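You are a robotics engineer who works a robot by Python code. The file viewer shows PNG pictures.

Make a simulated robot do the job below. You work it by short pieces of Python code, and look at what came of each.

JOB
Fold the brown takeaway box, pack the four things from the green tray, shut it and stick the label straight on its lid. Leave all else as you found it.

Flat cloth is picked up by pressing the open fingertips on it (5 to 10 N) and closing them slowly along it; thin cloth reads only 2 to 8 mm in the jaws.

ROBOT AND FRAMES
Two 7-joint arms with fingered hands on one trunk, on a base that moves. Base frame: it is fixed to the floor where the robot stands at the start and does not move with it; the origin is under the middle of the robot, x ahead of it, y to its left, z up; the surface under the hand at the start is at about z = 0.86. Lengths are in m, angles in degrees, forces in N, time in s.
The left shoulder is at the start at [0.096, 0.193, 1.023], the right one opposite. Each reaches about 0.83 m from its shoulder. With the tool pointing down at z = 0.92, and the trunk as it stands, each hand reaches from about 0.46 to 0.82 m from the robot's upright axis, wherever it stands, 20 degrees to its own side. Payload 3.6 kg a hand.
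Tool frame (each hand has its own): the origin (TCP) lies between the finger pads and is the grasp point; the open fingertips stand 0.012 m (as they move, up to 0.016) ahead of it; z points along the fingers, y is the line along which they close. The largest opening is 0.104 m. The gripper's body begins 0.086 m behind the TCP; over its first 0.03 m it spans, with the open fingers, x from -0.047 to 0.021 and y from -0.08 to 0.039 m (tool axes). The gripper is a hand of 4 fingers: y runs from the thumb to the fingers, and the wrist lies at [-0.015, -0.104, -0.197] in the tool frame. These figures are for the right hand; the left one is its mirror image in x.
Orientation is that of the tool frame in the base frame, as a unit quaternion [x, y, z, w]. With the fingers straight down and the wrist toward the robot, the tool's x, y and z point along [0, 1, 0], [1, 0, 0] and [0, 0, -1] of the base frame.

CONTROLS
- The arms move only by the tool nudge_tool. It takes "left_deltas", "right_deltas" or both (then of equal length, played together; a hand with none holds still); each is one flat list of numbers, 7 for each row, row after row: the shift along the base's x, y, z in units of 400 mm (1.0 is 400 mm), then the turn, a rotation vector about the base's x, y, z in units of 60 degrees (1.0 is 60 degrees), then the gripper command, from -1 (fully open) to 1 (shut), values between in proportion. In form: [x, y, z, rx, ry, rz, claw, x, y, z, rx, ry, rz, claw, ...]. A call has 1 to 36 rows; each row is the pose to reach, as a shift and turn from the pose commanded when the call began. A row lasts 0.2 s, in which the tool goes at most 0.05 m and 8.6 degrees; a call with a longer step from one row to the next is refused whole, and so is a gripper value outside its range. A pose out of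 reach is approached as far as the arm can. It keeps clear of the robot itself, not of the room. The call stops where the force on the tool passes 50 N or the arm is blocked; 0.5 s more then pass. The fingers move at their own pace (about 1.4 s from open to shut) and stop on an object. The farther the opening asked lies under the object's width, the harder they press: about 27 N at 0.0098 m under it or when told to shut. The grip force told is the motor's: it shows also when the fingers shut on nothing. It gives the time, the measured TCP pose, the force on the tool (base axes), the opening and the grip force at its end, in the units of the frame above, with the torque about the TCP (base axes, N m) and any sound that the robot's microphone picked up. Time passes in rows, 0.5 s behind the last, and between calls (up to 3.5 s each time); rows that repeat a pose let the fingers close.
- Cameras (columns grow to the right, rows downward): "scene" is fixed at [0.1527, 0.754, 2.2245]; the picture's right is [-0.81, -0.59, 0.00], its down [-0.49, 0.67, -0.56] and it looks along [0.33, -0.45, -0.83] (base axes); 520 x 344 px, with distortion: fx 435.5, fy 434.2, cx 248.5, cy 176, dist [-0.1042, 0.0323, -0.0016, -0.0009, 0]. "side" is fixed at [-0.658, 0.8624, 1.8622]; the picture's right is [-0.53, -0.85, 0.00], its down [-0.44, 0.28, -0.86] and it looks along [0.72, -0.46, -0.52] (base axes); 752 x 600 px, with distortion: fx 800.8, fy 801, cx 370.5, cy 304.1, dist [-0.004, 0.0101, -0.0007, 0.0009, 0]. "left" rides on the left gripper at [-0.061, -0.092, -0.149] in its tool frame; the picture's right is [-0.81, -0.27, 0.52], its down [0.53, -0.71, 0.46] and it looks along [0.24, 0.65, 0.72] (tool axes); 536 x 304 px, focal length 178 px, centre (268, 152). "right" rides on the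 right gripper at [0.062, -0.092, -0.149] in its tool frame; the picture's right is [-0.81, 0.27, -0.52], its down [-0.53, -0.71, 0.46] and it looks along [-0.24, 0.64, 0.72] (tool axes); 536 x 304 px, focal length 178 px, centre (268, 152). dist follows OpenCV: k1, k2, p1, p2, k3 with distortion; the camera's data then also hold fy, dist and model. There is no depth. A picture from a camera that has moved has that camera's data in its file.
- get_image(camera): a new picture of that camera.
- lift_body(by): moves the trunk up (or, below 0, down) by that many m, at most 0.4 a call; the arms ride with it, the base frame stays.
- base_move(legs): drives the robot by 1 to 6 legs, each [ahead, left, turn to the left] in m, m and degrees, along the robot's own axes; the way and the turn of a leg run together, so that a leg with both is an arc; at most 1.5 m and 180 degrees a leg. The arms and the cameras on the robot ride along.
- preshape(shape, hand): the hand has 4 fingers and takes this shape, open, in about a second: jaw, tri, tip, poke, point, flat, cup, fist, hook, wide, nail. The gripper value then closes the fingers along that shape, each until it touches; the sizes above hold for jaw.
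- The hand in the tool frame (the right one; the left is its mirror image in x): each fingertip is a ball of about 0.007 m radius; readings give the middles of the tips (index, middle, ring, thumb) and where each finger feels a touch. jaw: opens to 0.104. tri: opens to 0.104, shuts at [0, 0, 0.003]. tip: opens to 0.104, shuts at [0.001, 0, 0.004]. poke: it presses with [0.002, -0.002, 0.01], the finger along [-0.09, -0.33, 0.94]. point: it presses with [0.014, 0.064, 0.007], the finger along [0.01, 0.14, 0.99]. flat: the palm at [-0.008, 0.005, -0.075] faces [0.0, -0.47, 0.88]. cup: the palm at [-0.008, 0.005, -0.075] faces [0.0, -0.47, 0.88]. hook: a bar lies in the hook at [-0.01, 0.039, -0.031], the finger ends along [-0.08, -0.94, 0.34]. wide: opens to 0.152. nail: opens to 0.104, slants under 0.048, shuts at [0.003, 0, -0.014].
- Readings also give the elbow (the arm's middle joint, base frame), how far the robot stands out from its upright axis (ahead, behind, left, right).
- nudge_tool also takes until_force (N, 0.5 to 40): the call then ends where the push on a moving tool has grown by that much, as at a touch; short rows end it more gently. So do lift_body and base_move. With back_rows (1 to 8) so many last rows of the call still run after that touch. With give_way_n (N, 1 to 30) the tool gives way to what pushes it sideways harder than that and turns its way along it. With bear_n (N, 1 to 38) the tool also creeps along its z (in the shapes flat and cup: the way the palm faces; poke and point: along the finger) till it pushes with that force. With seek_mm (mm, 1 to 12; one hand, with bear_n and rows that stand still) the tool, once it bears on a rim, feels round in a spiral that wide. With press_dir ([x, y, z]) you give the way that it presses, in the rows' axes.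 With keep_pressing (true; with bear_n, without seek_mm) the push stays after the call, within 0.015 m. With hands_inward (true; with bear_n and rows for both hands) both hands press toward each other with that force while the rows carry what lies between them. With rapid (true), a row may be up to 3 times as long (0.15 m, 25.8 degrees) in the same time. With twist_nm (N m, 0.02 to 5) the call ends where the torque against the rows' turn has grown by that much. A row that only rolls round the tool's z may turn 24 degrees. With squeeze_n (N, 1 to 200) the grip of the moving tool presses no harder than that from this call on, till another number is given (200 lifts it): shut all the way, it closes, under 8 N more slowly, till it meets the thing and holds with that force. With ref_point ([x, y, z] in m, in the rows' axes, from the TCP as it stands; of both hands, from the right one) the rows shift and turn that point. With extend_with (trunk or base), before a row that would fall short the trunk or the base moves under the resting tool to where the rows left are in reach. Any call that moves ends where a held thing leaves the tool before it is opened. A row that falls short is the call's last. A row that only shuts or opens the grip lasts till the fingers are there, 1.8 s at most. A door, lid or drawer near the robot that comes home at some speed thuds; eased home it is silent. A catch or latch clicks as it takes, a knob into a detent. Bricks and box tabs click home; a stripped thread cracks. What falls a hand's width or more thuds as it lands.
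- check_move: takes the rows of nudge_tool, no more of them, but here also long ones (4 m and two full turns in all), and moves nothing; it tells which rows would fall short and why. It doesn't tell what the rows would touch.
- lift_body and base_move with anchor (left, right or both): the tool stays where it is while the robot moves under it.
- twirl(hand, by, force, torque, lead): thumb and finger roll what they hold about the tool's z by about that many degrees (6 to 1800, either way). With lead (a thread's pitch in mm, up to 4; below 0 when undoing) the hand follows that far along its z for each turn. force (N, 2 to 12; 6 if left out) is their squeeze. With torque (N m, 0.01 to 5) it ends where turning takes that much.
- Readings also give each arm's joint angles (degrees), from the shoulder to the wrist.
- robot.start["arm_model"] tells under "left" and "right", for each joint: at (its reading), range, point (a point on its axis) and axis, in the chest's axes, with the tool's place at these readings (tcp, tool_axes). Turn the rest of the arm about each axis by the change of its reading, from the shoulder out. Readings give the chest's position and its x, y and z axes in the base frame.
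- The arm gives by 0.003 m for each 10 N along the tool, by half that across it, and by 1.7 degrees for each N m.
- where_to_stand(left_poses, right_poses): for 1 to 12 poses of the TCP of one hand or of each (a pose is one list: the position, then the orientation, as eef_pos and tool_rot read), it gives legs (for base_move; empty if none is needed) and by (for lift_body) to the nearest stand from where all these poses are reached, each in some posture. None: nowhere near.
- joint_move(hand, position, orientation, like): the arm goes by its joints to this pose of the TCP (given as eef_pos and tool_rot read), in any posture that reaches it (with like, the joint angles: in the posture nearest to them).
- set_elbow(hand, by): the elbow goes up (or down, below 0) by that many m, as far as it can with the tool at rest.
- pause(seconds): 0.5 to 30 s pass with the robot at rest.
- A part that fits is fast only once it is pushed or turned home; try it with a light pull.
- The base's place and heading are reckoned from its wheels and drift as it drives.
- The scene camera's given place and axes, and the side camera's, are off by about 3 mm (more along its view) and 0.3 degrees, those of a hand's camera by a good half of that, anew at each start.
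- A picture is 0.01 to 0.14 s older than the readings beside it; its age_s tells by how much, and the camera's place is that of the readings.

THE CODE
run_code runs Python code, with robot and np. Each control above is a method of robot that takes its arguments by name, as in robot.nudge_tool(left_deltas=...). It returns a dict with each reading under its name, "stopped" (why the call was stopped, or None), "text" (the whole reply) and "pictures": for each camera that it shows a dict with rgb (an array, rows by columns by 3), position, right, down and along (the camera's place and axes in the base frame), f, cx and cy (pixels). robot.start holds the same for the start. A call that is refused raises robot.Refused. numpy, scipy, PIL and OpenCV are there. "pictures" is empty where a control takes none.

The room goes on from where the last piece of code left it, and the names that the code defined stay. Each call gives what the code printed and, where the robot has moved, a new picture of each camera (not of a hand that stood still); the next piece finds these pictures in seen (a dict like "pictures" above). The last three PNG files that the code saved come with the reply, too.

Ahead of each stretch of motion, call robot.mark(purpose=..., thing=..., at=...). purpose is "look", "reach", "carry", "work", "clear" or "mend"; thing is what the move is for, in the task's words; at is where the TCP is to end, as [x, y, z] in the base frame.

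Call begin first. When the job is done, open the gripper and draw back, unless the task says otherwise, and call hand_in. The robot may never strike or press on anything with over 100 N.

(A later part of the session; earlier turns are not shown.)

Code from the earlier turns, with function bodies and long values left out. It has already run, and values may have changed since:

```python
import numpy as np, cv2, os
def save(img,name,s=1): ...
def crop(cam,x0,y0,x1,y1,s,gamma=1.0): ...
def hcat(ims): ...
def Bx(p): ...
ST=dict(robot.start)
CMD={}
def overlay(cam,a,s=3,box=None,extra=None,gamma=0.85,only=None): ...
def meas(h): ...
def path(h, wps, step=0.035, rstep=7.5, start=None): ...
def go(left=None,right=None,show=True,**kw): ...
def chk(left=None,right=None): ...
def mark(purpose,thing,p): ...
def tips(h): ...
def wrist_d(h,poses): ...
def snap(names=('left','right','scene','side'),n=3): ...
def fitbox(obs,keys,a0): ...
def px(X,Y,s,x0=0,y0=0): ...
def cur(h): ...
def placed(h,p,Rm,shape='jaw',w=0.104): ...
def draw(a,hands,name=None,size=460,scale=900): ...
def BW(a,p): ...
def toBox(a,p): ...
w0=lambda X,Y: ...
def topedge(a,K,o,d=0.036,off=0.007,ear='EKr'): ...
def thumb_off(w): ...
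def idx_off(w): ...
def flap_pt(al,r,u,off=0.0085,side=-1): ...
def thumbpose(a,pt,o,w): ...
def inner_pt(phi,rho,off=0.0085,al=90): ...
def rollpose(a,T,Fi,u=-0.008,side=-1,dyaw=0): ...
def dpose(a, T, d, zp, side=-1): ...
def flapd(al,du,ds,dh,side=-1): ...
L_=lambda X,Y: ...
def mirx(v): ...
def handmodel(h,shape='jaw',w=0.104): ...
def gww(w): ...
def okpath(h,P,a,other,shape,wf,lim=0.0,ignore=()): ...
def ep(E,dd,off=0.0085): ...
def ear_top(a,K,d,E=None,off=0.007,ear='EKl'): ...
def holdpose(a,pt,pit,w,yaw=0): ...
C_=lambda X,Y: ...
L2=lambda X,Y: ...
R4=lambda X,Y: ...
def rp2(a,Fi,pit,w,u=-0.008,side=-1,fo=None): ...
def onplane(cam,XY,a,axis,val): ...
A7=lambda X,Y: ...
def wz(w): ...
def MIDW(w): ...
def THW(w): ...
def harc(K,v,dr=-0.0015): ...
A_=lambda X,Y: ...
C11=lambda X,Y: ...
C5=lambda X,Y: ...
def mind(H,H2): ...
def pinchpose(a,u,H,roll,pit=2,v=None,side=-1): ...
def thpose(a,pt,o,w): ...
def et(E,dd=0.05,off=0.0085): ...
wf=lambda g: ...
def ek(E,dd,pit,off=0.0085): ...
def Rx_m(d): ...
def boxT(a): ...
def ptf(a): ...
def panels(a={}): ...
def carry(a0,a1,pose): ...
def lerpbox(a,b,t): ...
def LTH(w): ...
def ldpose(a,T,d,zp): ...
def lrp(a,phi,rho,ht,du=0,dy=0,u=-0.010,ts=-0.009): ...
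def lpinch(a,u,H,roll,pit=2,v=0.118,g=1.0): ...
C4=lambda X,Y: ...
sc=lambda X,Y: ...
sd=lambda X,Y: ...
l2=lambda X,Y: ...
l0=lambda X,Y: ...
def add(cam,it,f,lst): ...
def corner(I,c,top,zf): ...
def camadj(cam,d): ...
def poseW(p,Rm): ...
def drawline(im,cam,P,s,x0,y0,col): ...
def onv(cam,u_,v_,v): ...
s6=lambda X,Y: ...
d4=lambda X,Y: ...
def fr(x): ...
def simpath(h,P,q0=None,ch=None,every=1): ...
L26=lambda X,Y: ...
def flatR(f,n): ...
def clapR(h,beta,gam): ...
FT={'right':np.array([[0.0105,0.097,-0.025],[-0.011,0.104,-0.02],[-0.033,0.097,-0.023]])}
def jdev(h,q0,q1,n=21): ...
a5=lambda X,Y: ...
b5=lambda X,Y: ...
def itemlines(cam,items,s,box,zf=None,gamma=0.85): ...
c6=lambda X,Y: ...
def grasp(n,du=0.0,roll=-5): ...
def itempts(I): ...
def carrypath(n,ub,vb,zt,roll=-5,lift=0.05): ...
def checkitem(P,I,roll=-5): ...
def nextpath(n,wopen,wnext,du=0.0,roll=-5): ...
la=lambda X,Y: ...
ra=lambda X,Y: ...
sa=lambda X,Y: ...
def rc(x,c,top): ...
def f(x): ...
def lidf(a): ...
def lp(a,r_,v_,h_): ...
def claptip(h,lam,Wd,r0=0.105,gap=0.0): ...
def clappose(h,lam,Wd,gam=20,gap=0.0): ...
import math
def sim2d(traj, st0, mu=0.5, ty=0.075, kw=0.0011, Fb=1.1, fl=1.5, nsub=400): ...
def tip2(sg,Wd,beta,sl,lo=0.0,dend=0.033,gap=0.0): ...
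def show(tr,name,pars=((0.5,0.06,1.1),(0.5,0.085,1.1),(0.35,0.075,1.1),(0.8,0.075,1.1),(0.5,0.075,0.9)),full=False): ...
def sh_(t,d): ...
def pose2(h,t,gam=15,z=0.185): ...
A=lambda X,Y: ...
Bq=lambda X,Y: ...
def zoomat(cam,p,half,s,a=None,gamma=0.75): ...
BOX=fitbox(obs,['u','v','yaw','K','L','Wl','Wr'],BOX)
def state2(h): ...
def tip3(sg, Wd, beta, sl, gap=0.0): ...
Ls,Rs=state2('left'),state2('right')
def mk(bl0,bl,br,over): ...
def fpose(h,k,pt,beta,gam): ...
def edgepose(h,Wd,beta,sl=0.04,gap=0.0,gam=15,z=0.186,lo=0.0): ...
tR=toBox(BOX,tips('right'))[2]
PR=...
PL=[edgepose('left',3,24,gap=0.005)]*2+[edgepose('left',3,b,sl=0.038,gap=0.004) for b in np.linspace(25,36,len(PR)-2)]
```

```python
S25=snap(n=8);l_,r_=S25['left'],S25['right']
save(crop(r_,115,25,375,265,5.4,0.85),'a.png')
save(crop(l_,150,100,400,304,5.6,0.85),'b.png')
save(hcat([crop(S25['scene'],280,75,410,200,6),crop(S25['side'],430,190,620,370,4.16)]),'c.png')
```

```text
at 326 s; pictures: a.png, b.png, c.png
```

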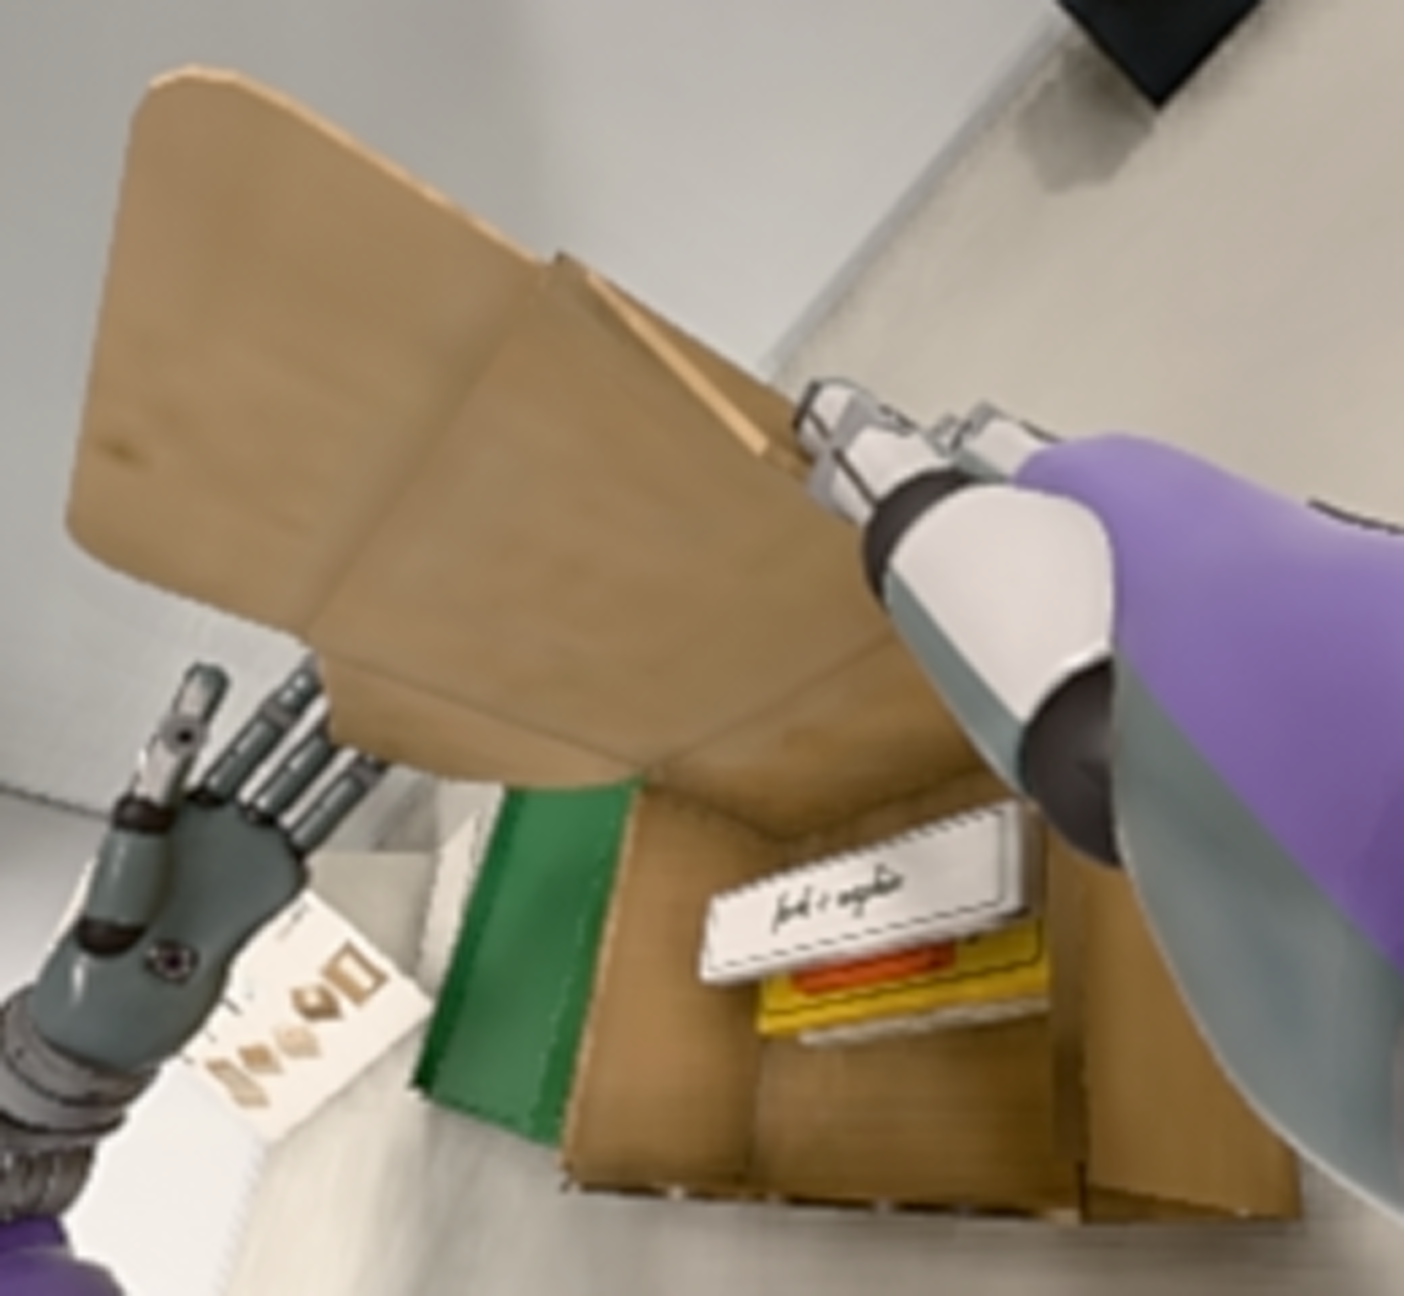

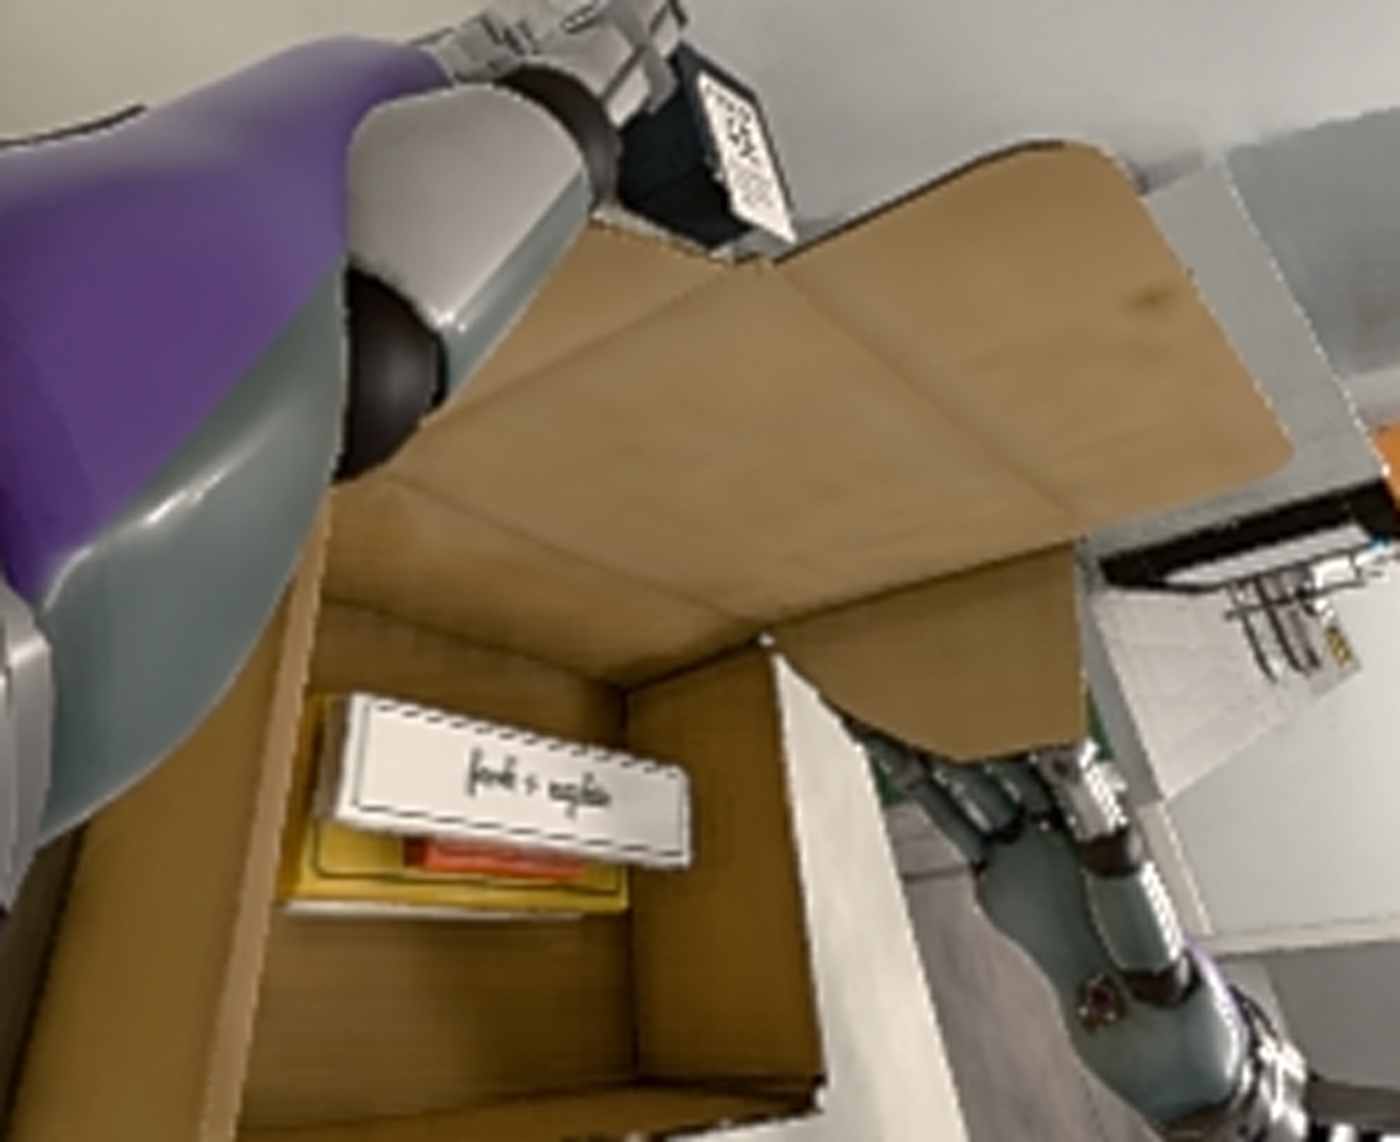

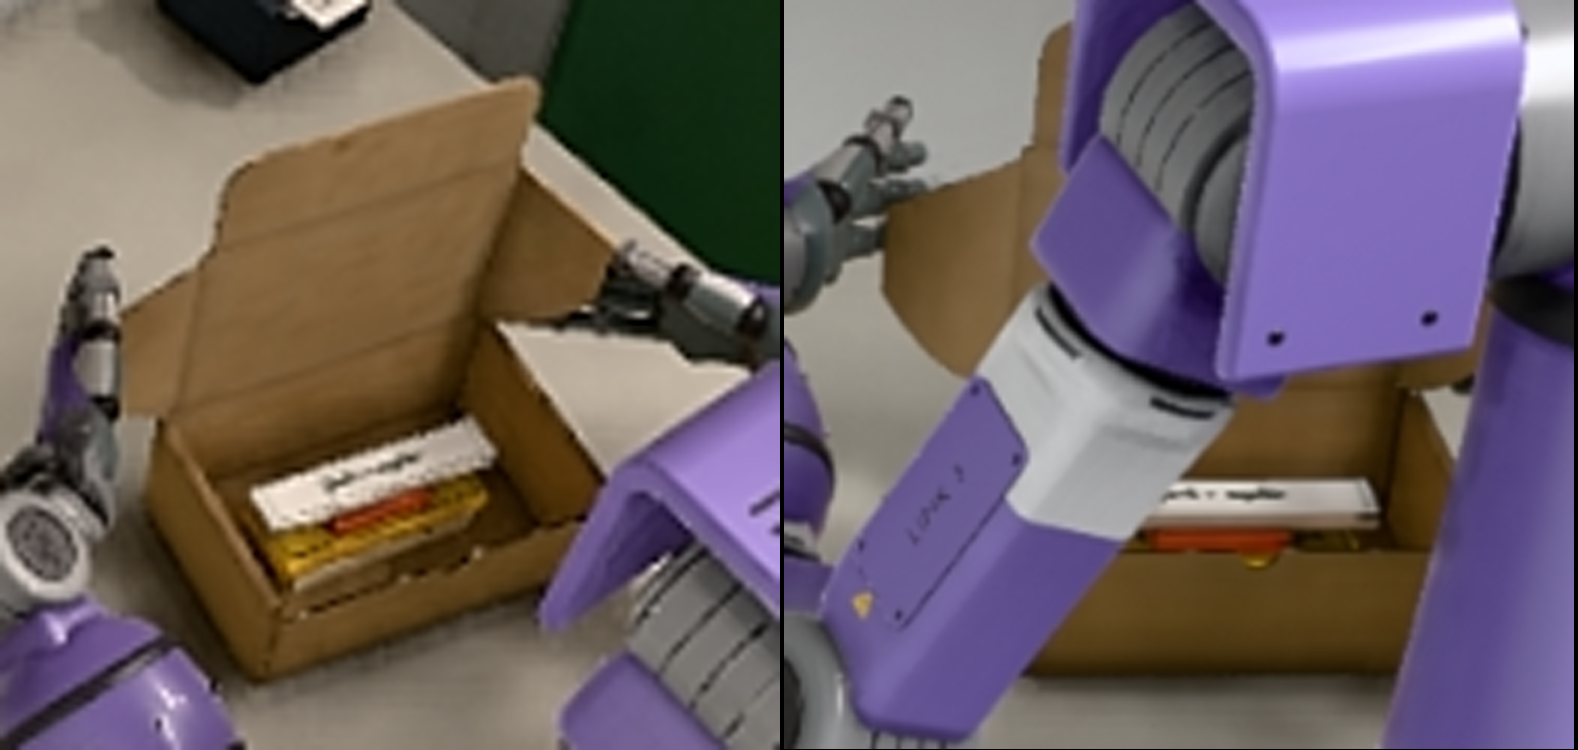

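```python
A=lambda X,Y:px(X,Y,5.6,150,100);Bq=lambda X,Y:px(X,Y,5.4,115,25)
obs=[(l_,'F',(-0.158,-0.118),A(820,1110)),(l_,'K',(0.158,-0.118),A(765,640)),(l_,'L',(0.308,0.11),A(762,257)),(l_,'L',(0.308,-0.11),A(1085,530)),(l_,'Wr',(0.277,-0.181),A(1087,738)),(l_,'Wr',(0.224,-0.181),A(965,763)),(l_,'floor',(0.075,-0.1125),A(626,692)),(l_,'floor',(-0.075,-0.1125),A(637,1078)),
(r_,'F',(-0.158,0.118),Bq(565,1188)),(r_,'F',(-0.158,-0.118),Bq(1080,1222)),(r_,'floor',(-0.078,-0.1225),Bq(1302,1218)),(r_,'K',(0.158,0.118),Bq(645,778)),(r_,'L',(0.308,-0.11),Bq(558,256)),(r_,'L',(0.308,0.11),Bq(308,645)),(r_,'Wl',(0.277,0.181),Bq(330,733)),(r_,'Wr',(0.277,-0.181),Bq(762,450)),(r_,'floor',(0.075,0.1125),Bq(775,835))]
BOX=fitbox(obs,['u','v','yaw','K','L','Wl','Wr'],dict(BOX,u=0.0,yaw=-12,Wr=60))
for h in('left','right'):
    p,Rm=meas(h);print(h,toBox(BOX,tips(h)).round(3).tolist(),np.round(state2(h),3),[toBox(BOX,p+Rm@np.array(t)).round(3) for t in ST[h+'_touch'] if t is not None and not isinstance(t,str)])
save(overlay(r_,BOX,5.2,(115,25,375,265)),'a.png');save(overlay(l_,BOX,5.6,(150,100,400,304)),'b.png')
draw(BOX,[placed('left',*meas('left'),'flat'),placed('right',*meas('right'),'flat')],'c.png',size=500,scale=800);
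```

```text
{'u': 0.0021, 'v': 0.0358, 'yaw': -13.7673, 'K': 87.8369, 'L': 2.7756, 'Wl': 0.8209, 'Wr': 55.7119} res [ 0.3  0.1  0.4 -1.1 -0.9 -2.2  1.5  0.2  1.8 -0.5  0.1 -0.4 -1.  -1.5 -1.1  1.2  0.2 -0.5  0.5 -0.6  1.4  0.3  0.4  0.7  1.3  2.  -0.5  0.6  1.7  0.6  0.
  0.3  3.6  1.2]
left [[0.112, 0.159, 0.211], [0.116, 0.156, 0.187], [0.102, 0.163, 0.167], [0.078, 0.175, 0.25]] [ 0.116  0.157 -0.421] [array([0.075, 0.178, 0.177])]
right [[0.064, -0.134, 0.144], [0.068, -0.131, 0.119], [0.054, -0.141, 0.101], [0.036, -0.153, 0.183]] [ 0.067 -0.132  0.553] [array([ 0.052, -0.135,  0.102]), array([ 0.025, -0.15 ,  0.183])]
at 326 s; pictures: a.png, b.png, c.png
```

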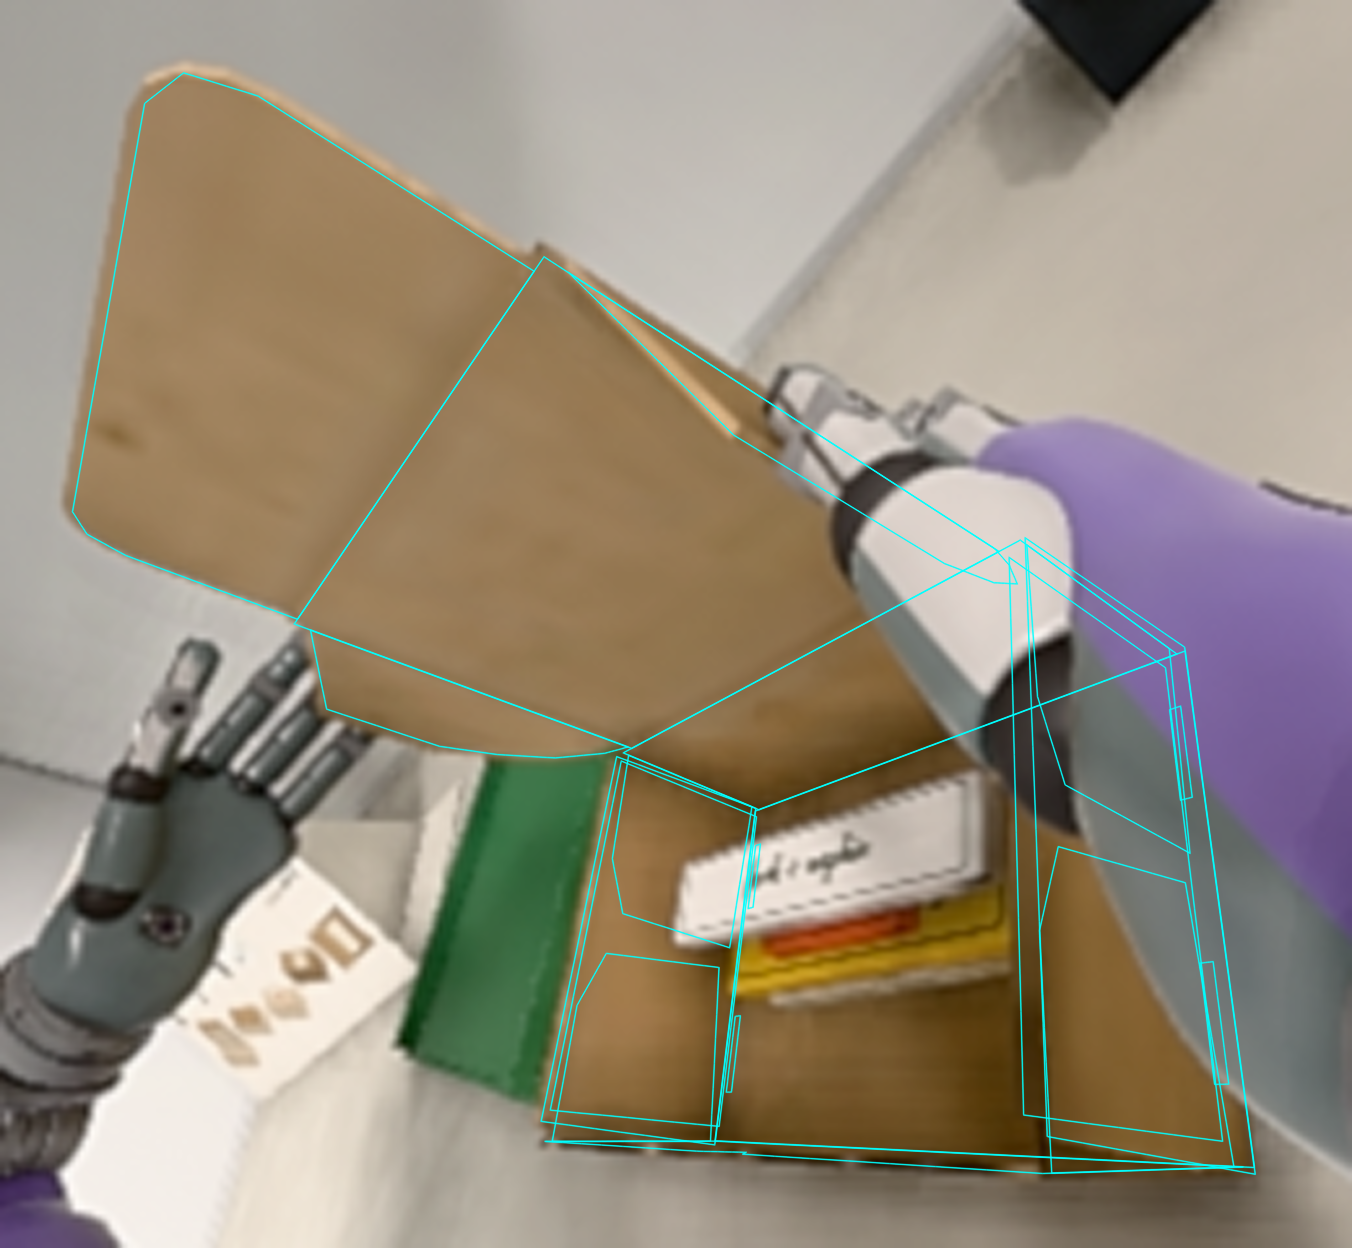

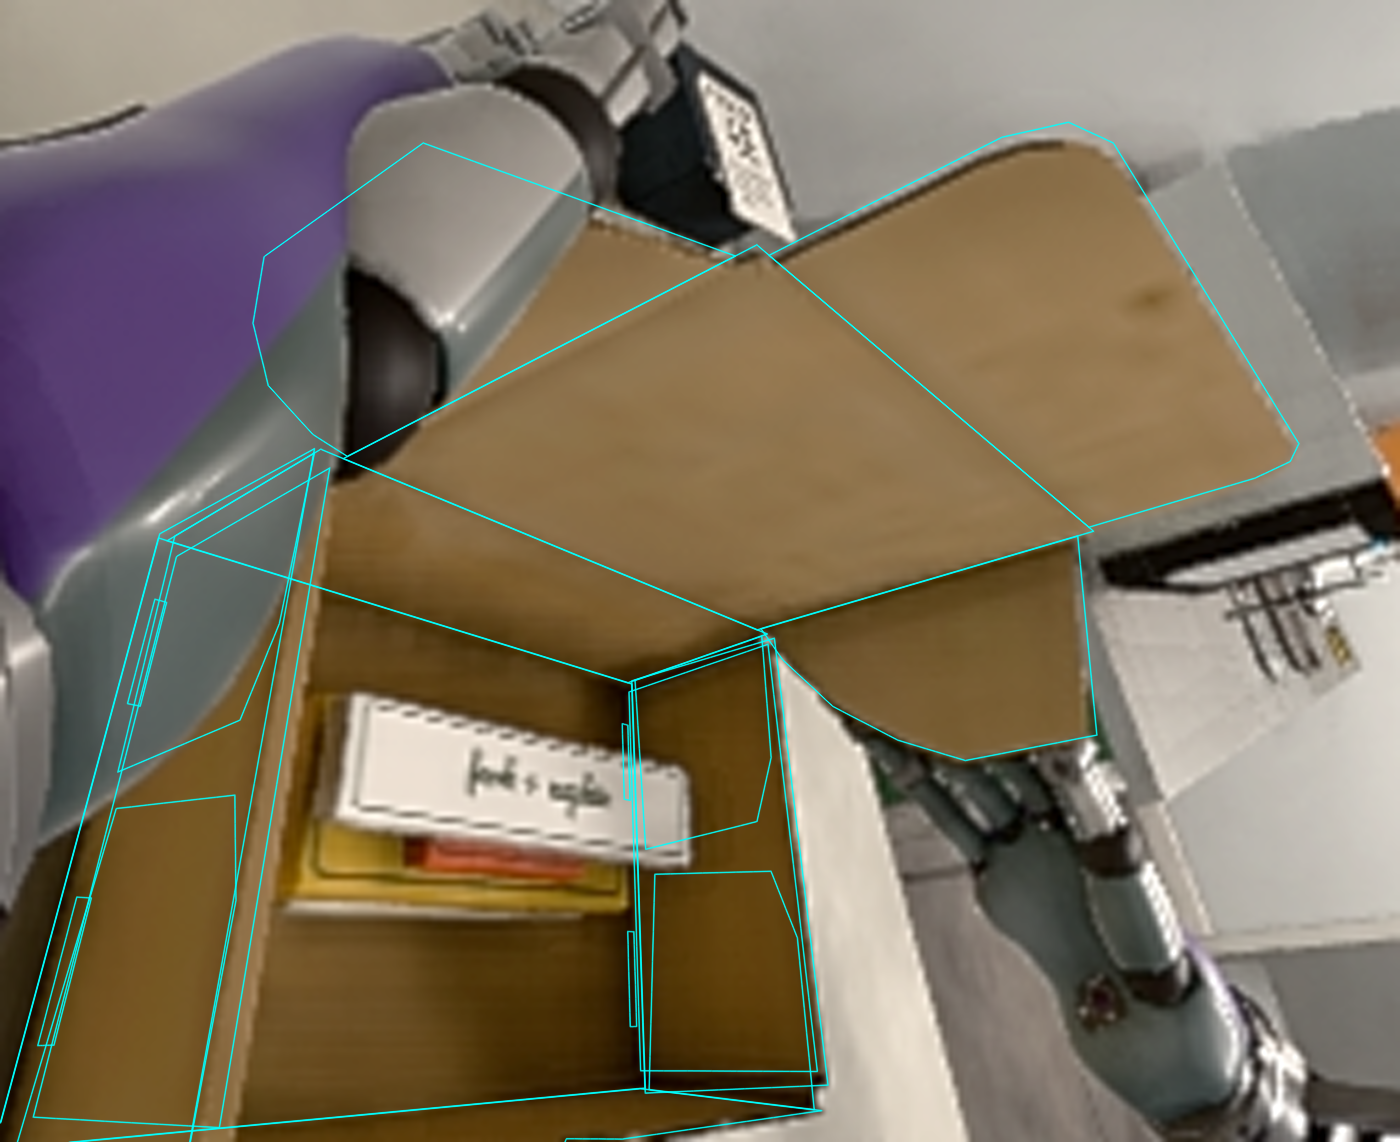

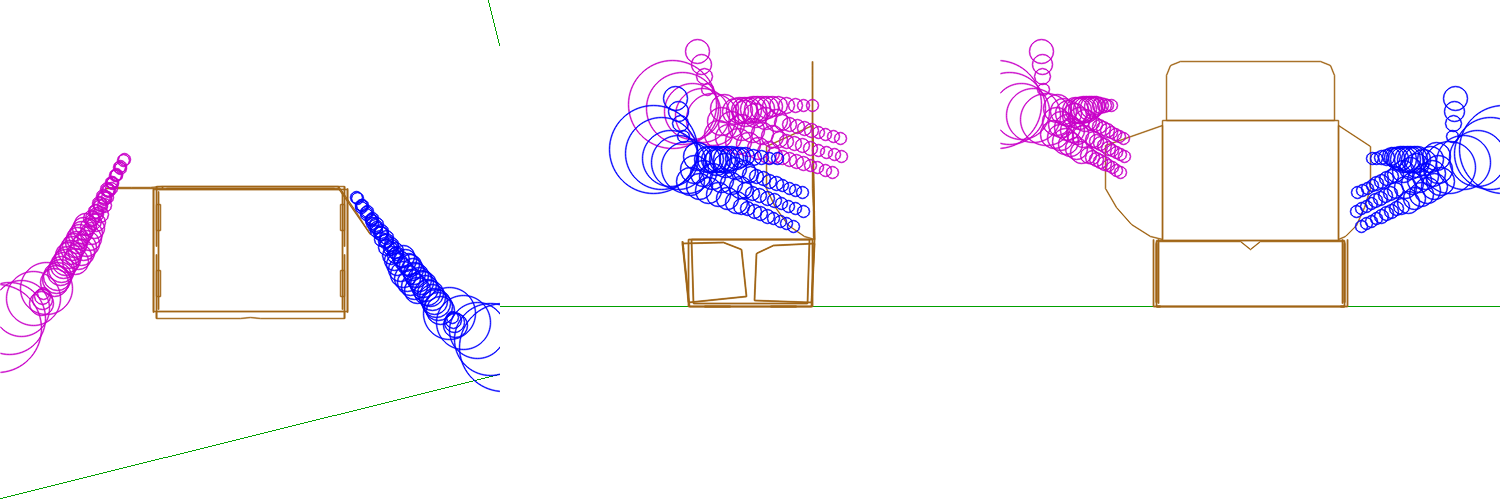

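```python
CMD.pop('left',None);CMD.pop('right',None)
tR=toBox(BOX,tips('right'))[2]
wp=[fpose('right',2,tR+[0.012,-0.022,0.003],32,18)+(0.013,),fpose('right',2,(0.068,-0.195,0.108),33,17)+(0.018,),fpose('right',2,(0.055,-0.215,0.11),34,16)+(0.025,),fpose('right',2,(0.0,-0.212,0.112),36,15)+(0.03,),fpose('right',2,(-0.018,-0.17,0.112),38,15)+(0.03,),fpose('right',2,(-0.018,-0.118,0.104),38,15)+(0.025,)]
PR=path('right',wp)
for w in (0,15,30): print(w,okpath('right',PR[4:],dict(BOX,Wr=w),None,'flat',lambda g:0.1,lim=0.01))
e0=edgepose('left',2,24,sl=0.042,gap=0.006)
PL=[e0]*2+[edgepose('left',2,b,sl=0.04,gap=0.007) for b in np.linspace(25,34,len(PR)-2)]
print(e0[0]-meas('left')[0],wrist_d('right',PR),wrist_d('left',PL))
c=chk(PL,PR)
```

```text
0 True
15 True
30 True
[ 0.0101  0.0105 -0.0004] [0.306 0.31  0.315 0.321 0.323 0.325 0.314 0.305 0.296 0.288 0.286 0.284 0.284] [0.417 0.417 0.421 0.424 0.427 0.43  0.434 0.437 0.44  0.443 0.446 0.45  0.453]
every row is in reach
left fingertips at the last pose, as now bent (base frame): [[0.627, -0.181, 1.072], [0.629, -0.187, 1.047], [0.623, -0.172, 1.028], [0.613, -0.148, 1.111]]
right fingertips at the last pose, as now bent (base frame): [[0.375, -0.353, 1.008], [0.38, -0.351, 0.984], [0.365, -0.353, 0.964], [0.339, -0.358, 1.047]]
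at 326 s; pictures: scene, side
```

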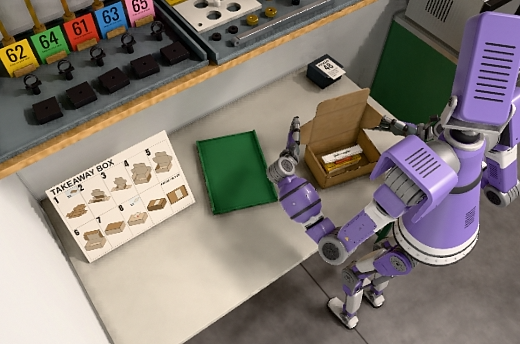

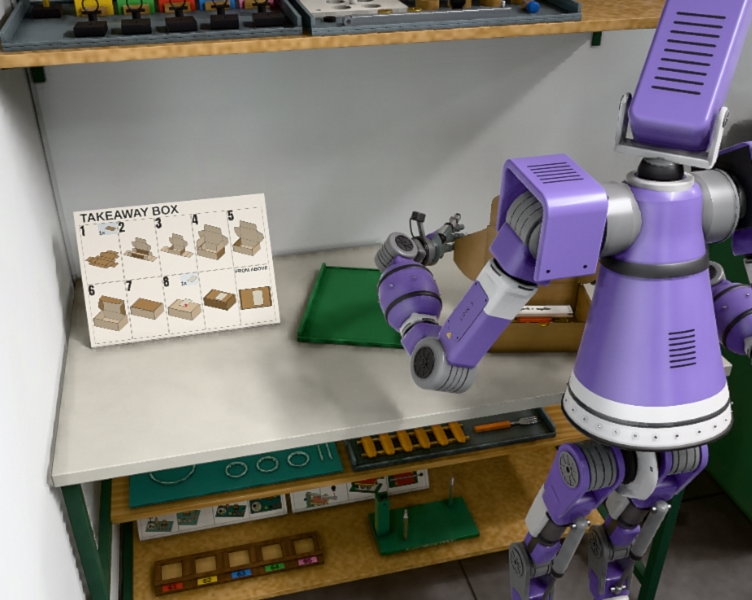

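```python
mark('mend','side wall of the box, to hold it',PR[-1][0])
r=go(PL,PR)
S26=snap(n=6);a=dict(BOX,Wr=25,L=1)
save(overlay(S26['left'],a,5.6,(150,100,400,304),extra=tips('right')),'a.png');save(overlay(S26['right'],a,2.6),'b.png')
print(toBox(BOX,tips('right')).round(4),Bx(r['right_elbow']))
```

```text
t 329.7 stopped: None
  left B [0.0547 0.182  1.0786] y [ 0.92 -0.32 -0.23] z [-0.35 -0.93 -0.12] F_B [ 0.7 -0.3  1.5] w 0.0002 gf 0.1 q [20.4, 28.6, 5.9, 94.1, 101.2, -82.1, 27.4]
  right B [-0.1283 -0.0386  1.0148] y [ 0.97 -0.08 -0.23] z [ 0.05  0.99 -0.12] F_B [ 0.5 -0.4  0.2] w 0.0964 gf 0.1 q [-36.2, 12.6, 7.7, 135.9, 84.3, -48.1, 21.3]
  > left joints allow a turn about the tool's z of: [90.0, -130.0]
  > right joints allow a turn about the tool's z of: [30.0, -200.0]
[[-0.01   -0.1116  0.1471]
 [-0.0057 -0.1073  0.123 ]
 [-0.018  -0.1174  0.103 ]
 [-0.0388 -0.1333  0.1858]] [-0.5301 -0.2381  1.0727]
at 330 s; pictures: scene, right, left, side, a.png, b.png
```

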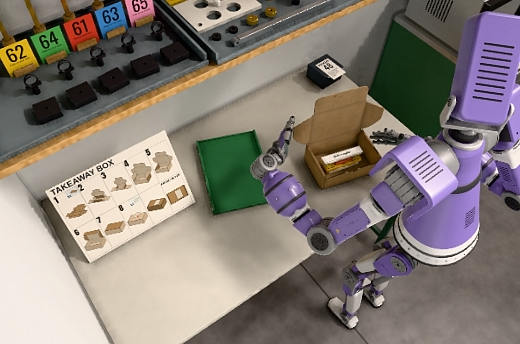

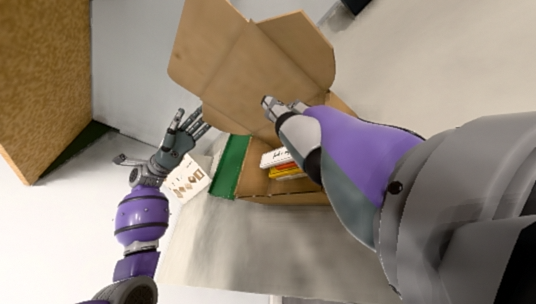

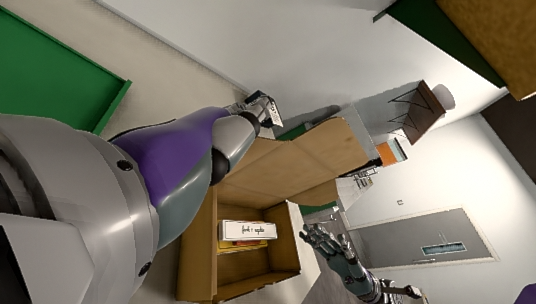

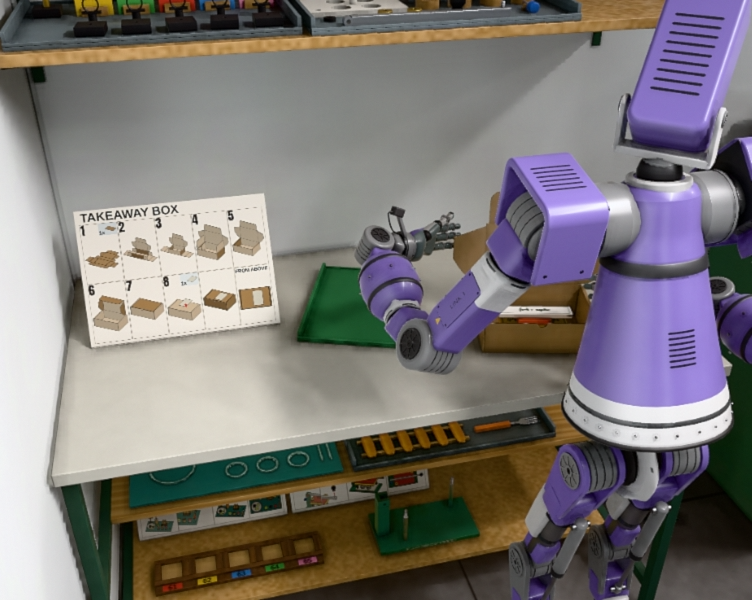

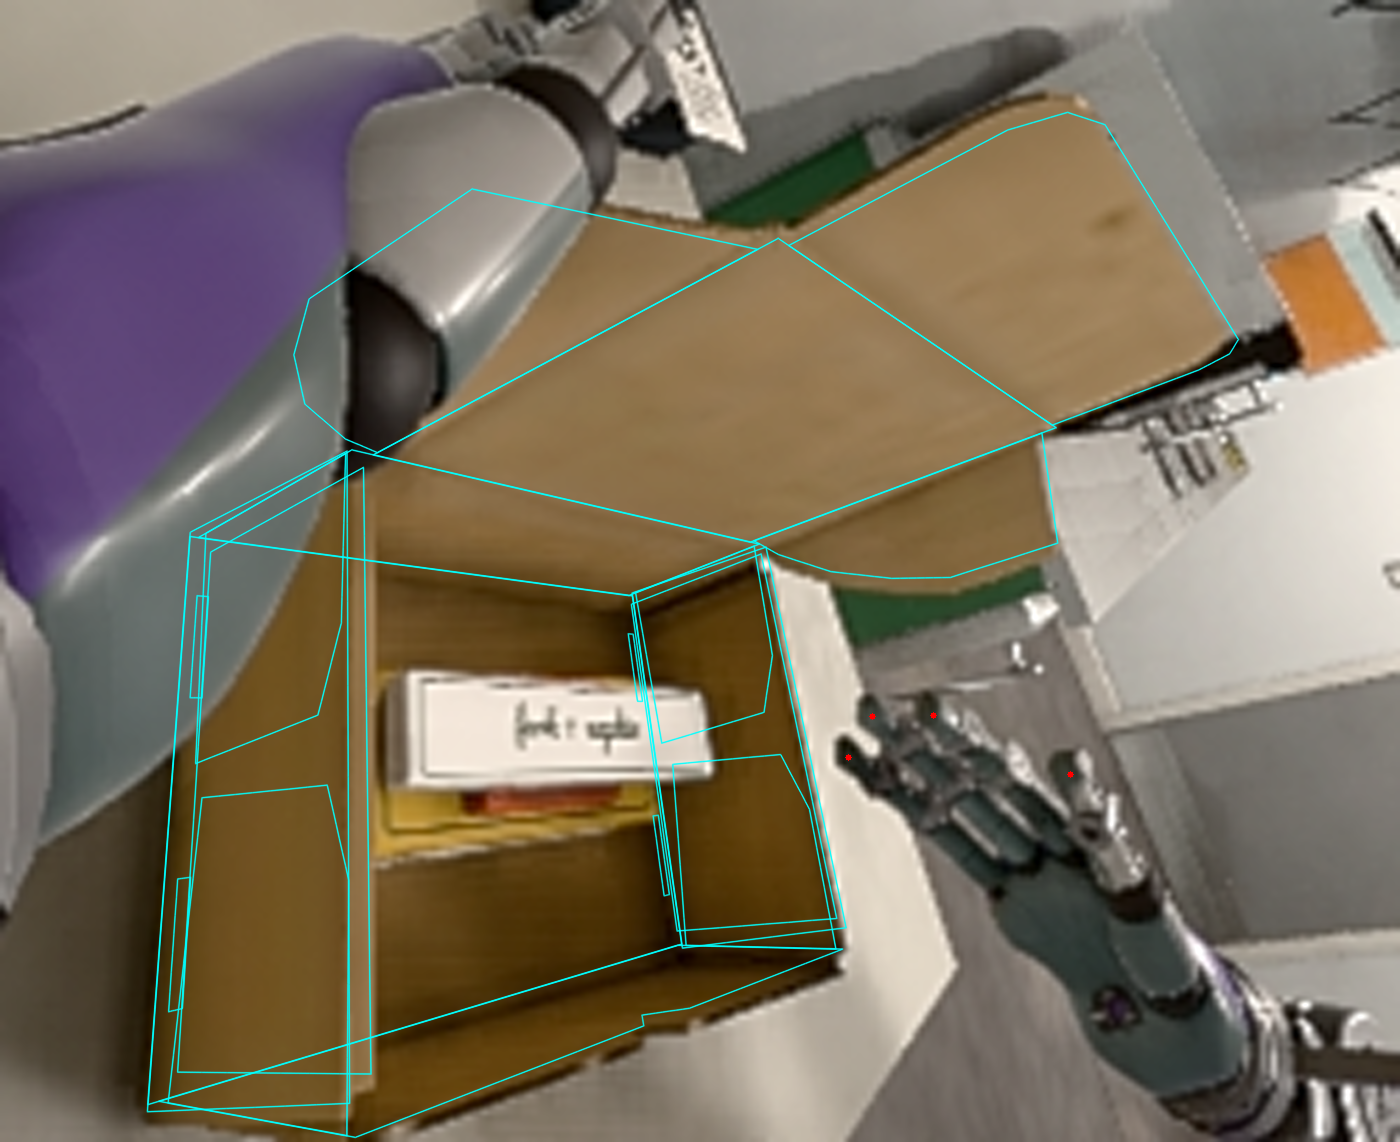

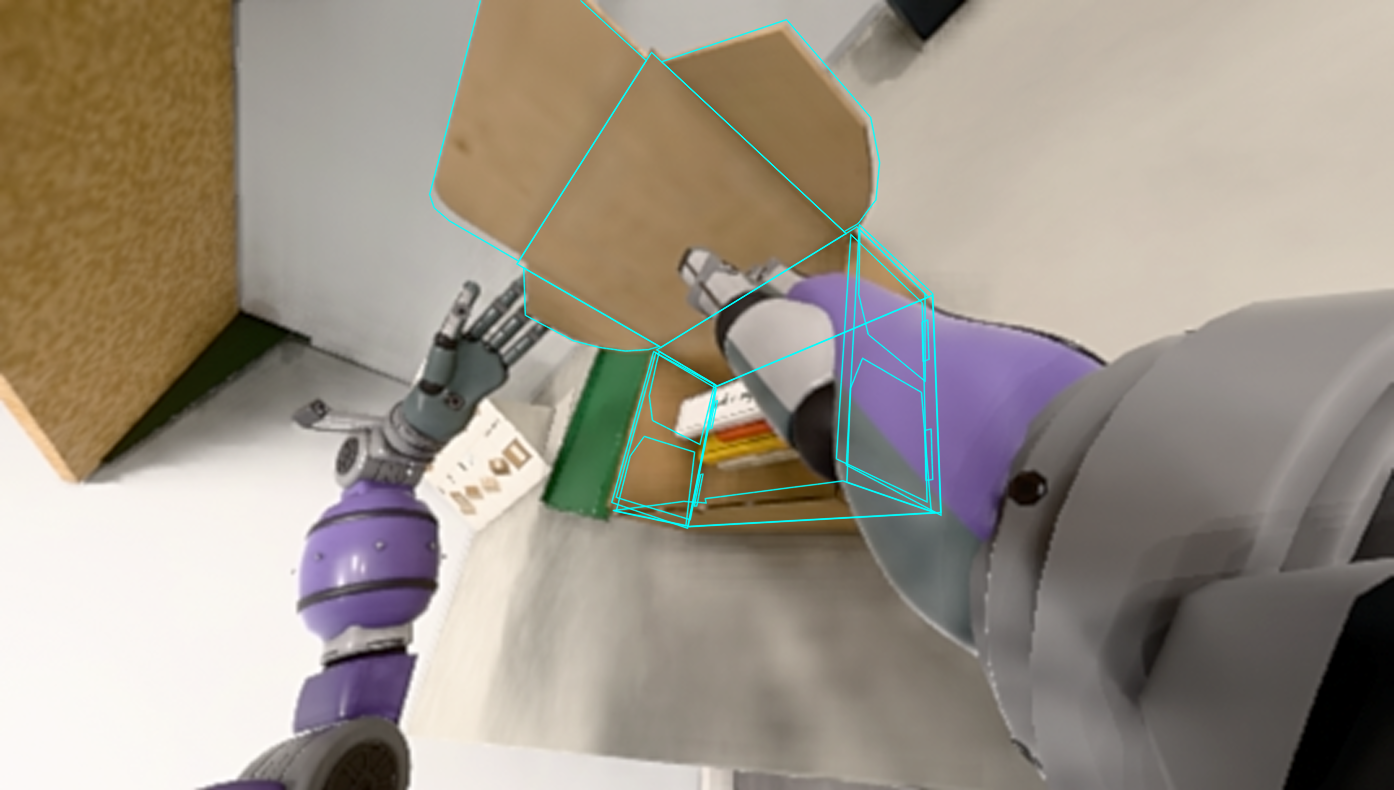

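```python
l_,r_=S26['left'],S26['right'];A=lambda X,Y:px(X,Y,5.6,150,100);Bq=lambda X,Y:px(X,Y,2.6,0,0)
obs=[(l_,'F',(-0.158,-0.118),A(843,970)),(l_,'K',(0.158,-0.118),A(765,555)),(l_,'L',(0.308,0.11),A(778,230)),(l_,'L',(0.308,-0.11),A(1045,435)),(l_,'Wr',(0.277,-0.181),A(1048,562)),(l_,'Wr',(0.224,-0.181),A(945,592)),(l_,'floor',(0.075,-0.1125),A(637,612)),(l_,'floor',(-0.075,-0.1125),A(680,950)),(l_,'floor',(-0.078,0.1225),A(146,1120)),
(r_,'F',(-0.158,0.118),Bq(612,515)),(r_,'floor',(-0.078,0.1225),Bq(686,529)),(r_,'K',(0.158,0.118),Bq(655,348)),(r_,'L',(0.308,-0.11),Bq(650,50)),(r_,'L',(0.308,0.11),Bq(520,259)),(r_,'Wl',(0.277,0.181),Bq(525,314)),(r_,'Wr',(0.277,-0.181),Bq(783,25))]
BOX=fitbox(obs,['u','v','yaw','K','L','Wl','Wr'],dict(BOX,Wr=27))
for h in('left','right'): print(h,toBox(BOX,tips(h)).round(4).tolist(),np.round(state2(h),3))
save(overlay(l_,BOX,5.6,(150,100,400,304)),'a.png')
```

```text
{'u': -0.0016, 'v': 0.0358, 'yaw': -14.6124, 'K': 86.1431, 'L': 1.7779, 'Wl': 3.5753, 'Wr': 28.1002} res [ 0.4 -0.9 -0.4 -0.8  0.3  0.4  2.2 -0.9  2.6 -1.4  1.8 -0.3 -1.9 -0.7 -1.5  1.4 -1.1  0.4  0.2 -0.9  0.1  0.4  1.2  0.3  1.5 -0.2 -0.3  0.6  0.4  0.2  0.4
  0.5]
left [[0.116, 0.1715, 0.2103], [0.1194, 0.1674, 0.1859], [0.1082, 0.177, 0.167], [0.0852, 0.1927, 0.2489]] [ 0.12   0.168 -0.584]
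right [[-0.0048, -0.1108, 0.1471], [-0.0006, -0.1064, 0.123], [-0.0127, -0.1168, 0.103], [-0.0332, -0.133, 0.1858]] [-0.001 -0.107  0.675]
at 330 s; pictures: a.png
```

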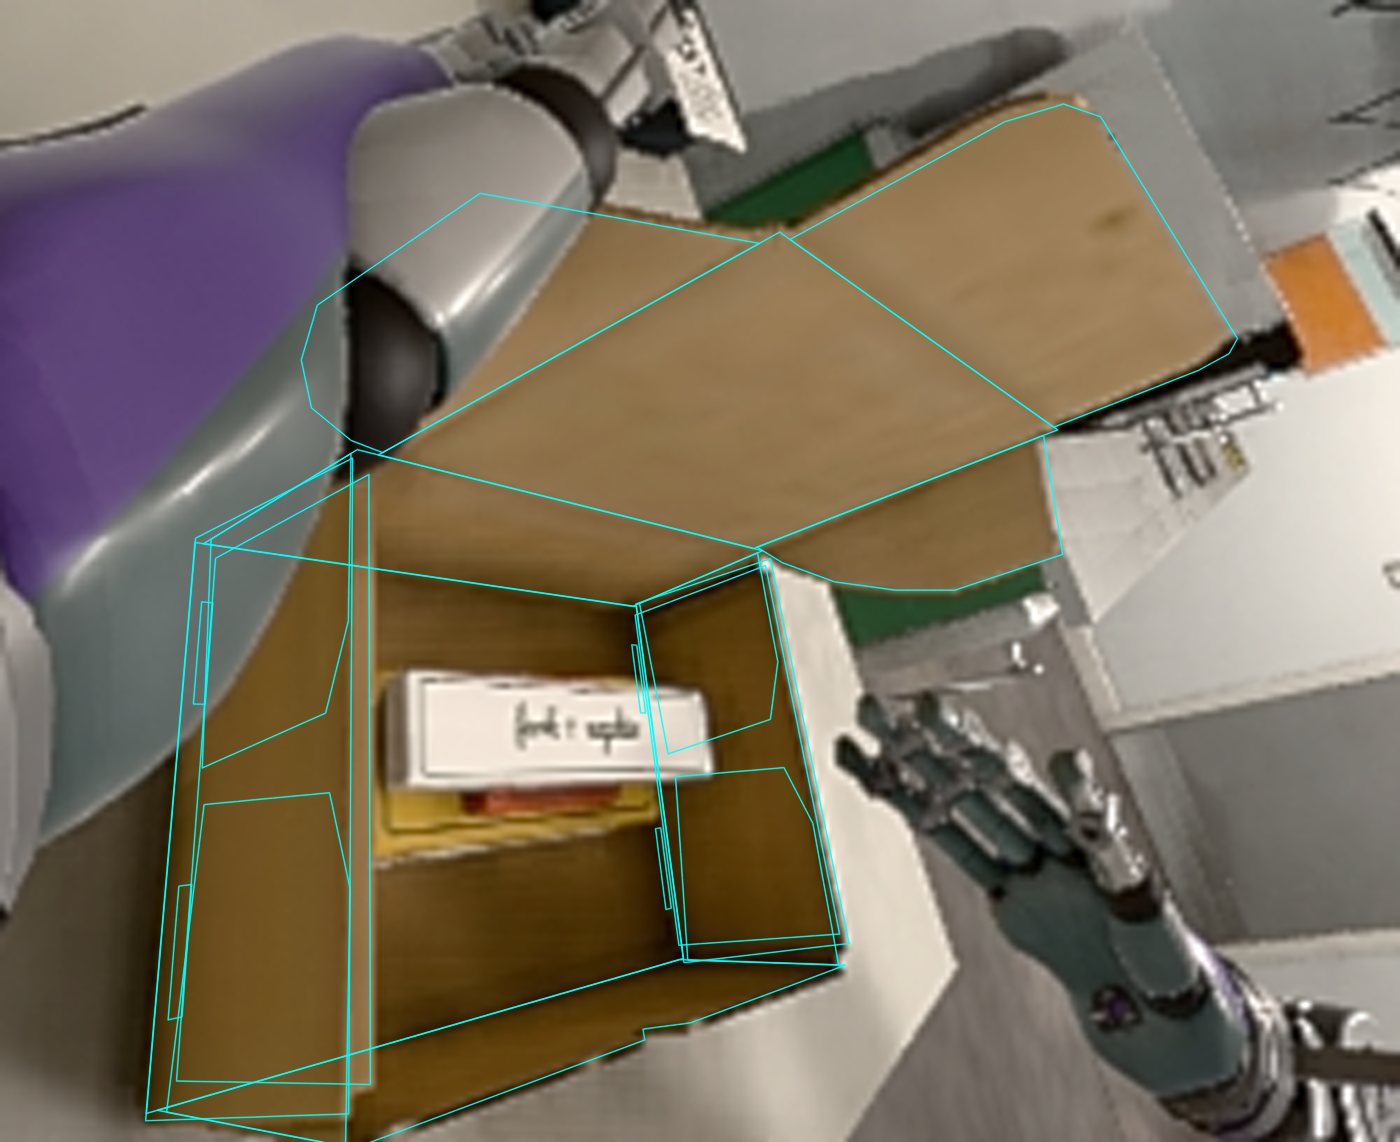

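```python
p0,R0_=cur('right')
mark('work','side wall of the box, to hold it',p0-[0,0,0.013])
r=go(right=[(p0-[0,0,0.005],R0_,-1)]+[(p0-[0,0,0.008],R0_,-1)]*5,bear_n=11,press_dir=[0,0,-1],keep_pressing=True)
p,Rm=meas('right');print(toBox(BOX,tips('right')).round(4).tolist(),r['right_fingertips'],[toBox(BOX,p+Rm@np.array(t)).round(4) for t in r.get('right_touch',[]) if t is not None and not isinstance(t,str)])
```

```text
t 331.4 stopped: None
  right B [-0.1278 -0.0385  0.9954] y [ 0.97 -0.09 -0.21] z [ 0.06  0.99 -0.13] F_B [-1.7  0.7  6.4] w 0.0964 gf 0.0 q [-35.7, 11.8, 6.7, 131.7, 87.0, -47.4, 15.0]
  > left_mean force: [0.09, 0.05, -0.09]
  > right_mean force: [-1.28, -0.04, 4.24]
  > right_still pressing with: 11
  > right_touch: [-, -, [-0.0322, 0.1021, -0.0223], -]
  > right joints allow a turn about the tool's z of: [140.0, -190.0]
[[-0.0043, -0.1109, 0.1292], [0.0003, -0.1066, 0.1052], [-0.011, -0.1146, 0.0902], [-0.0334, -0.133, 0.1676]] [[0.012, 0.0955, -0.0253], [-0.0097, 0.1058, -0.0189], [-0.0277, 0.0969, -0.0226], [0.04, 0.0557, -0.0461]] [array([-0.0069, -0.1142,  0.0846])]
at 331 s; pictures: scene, right, side
```

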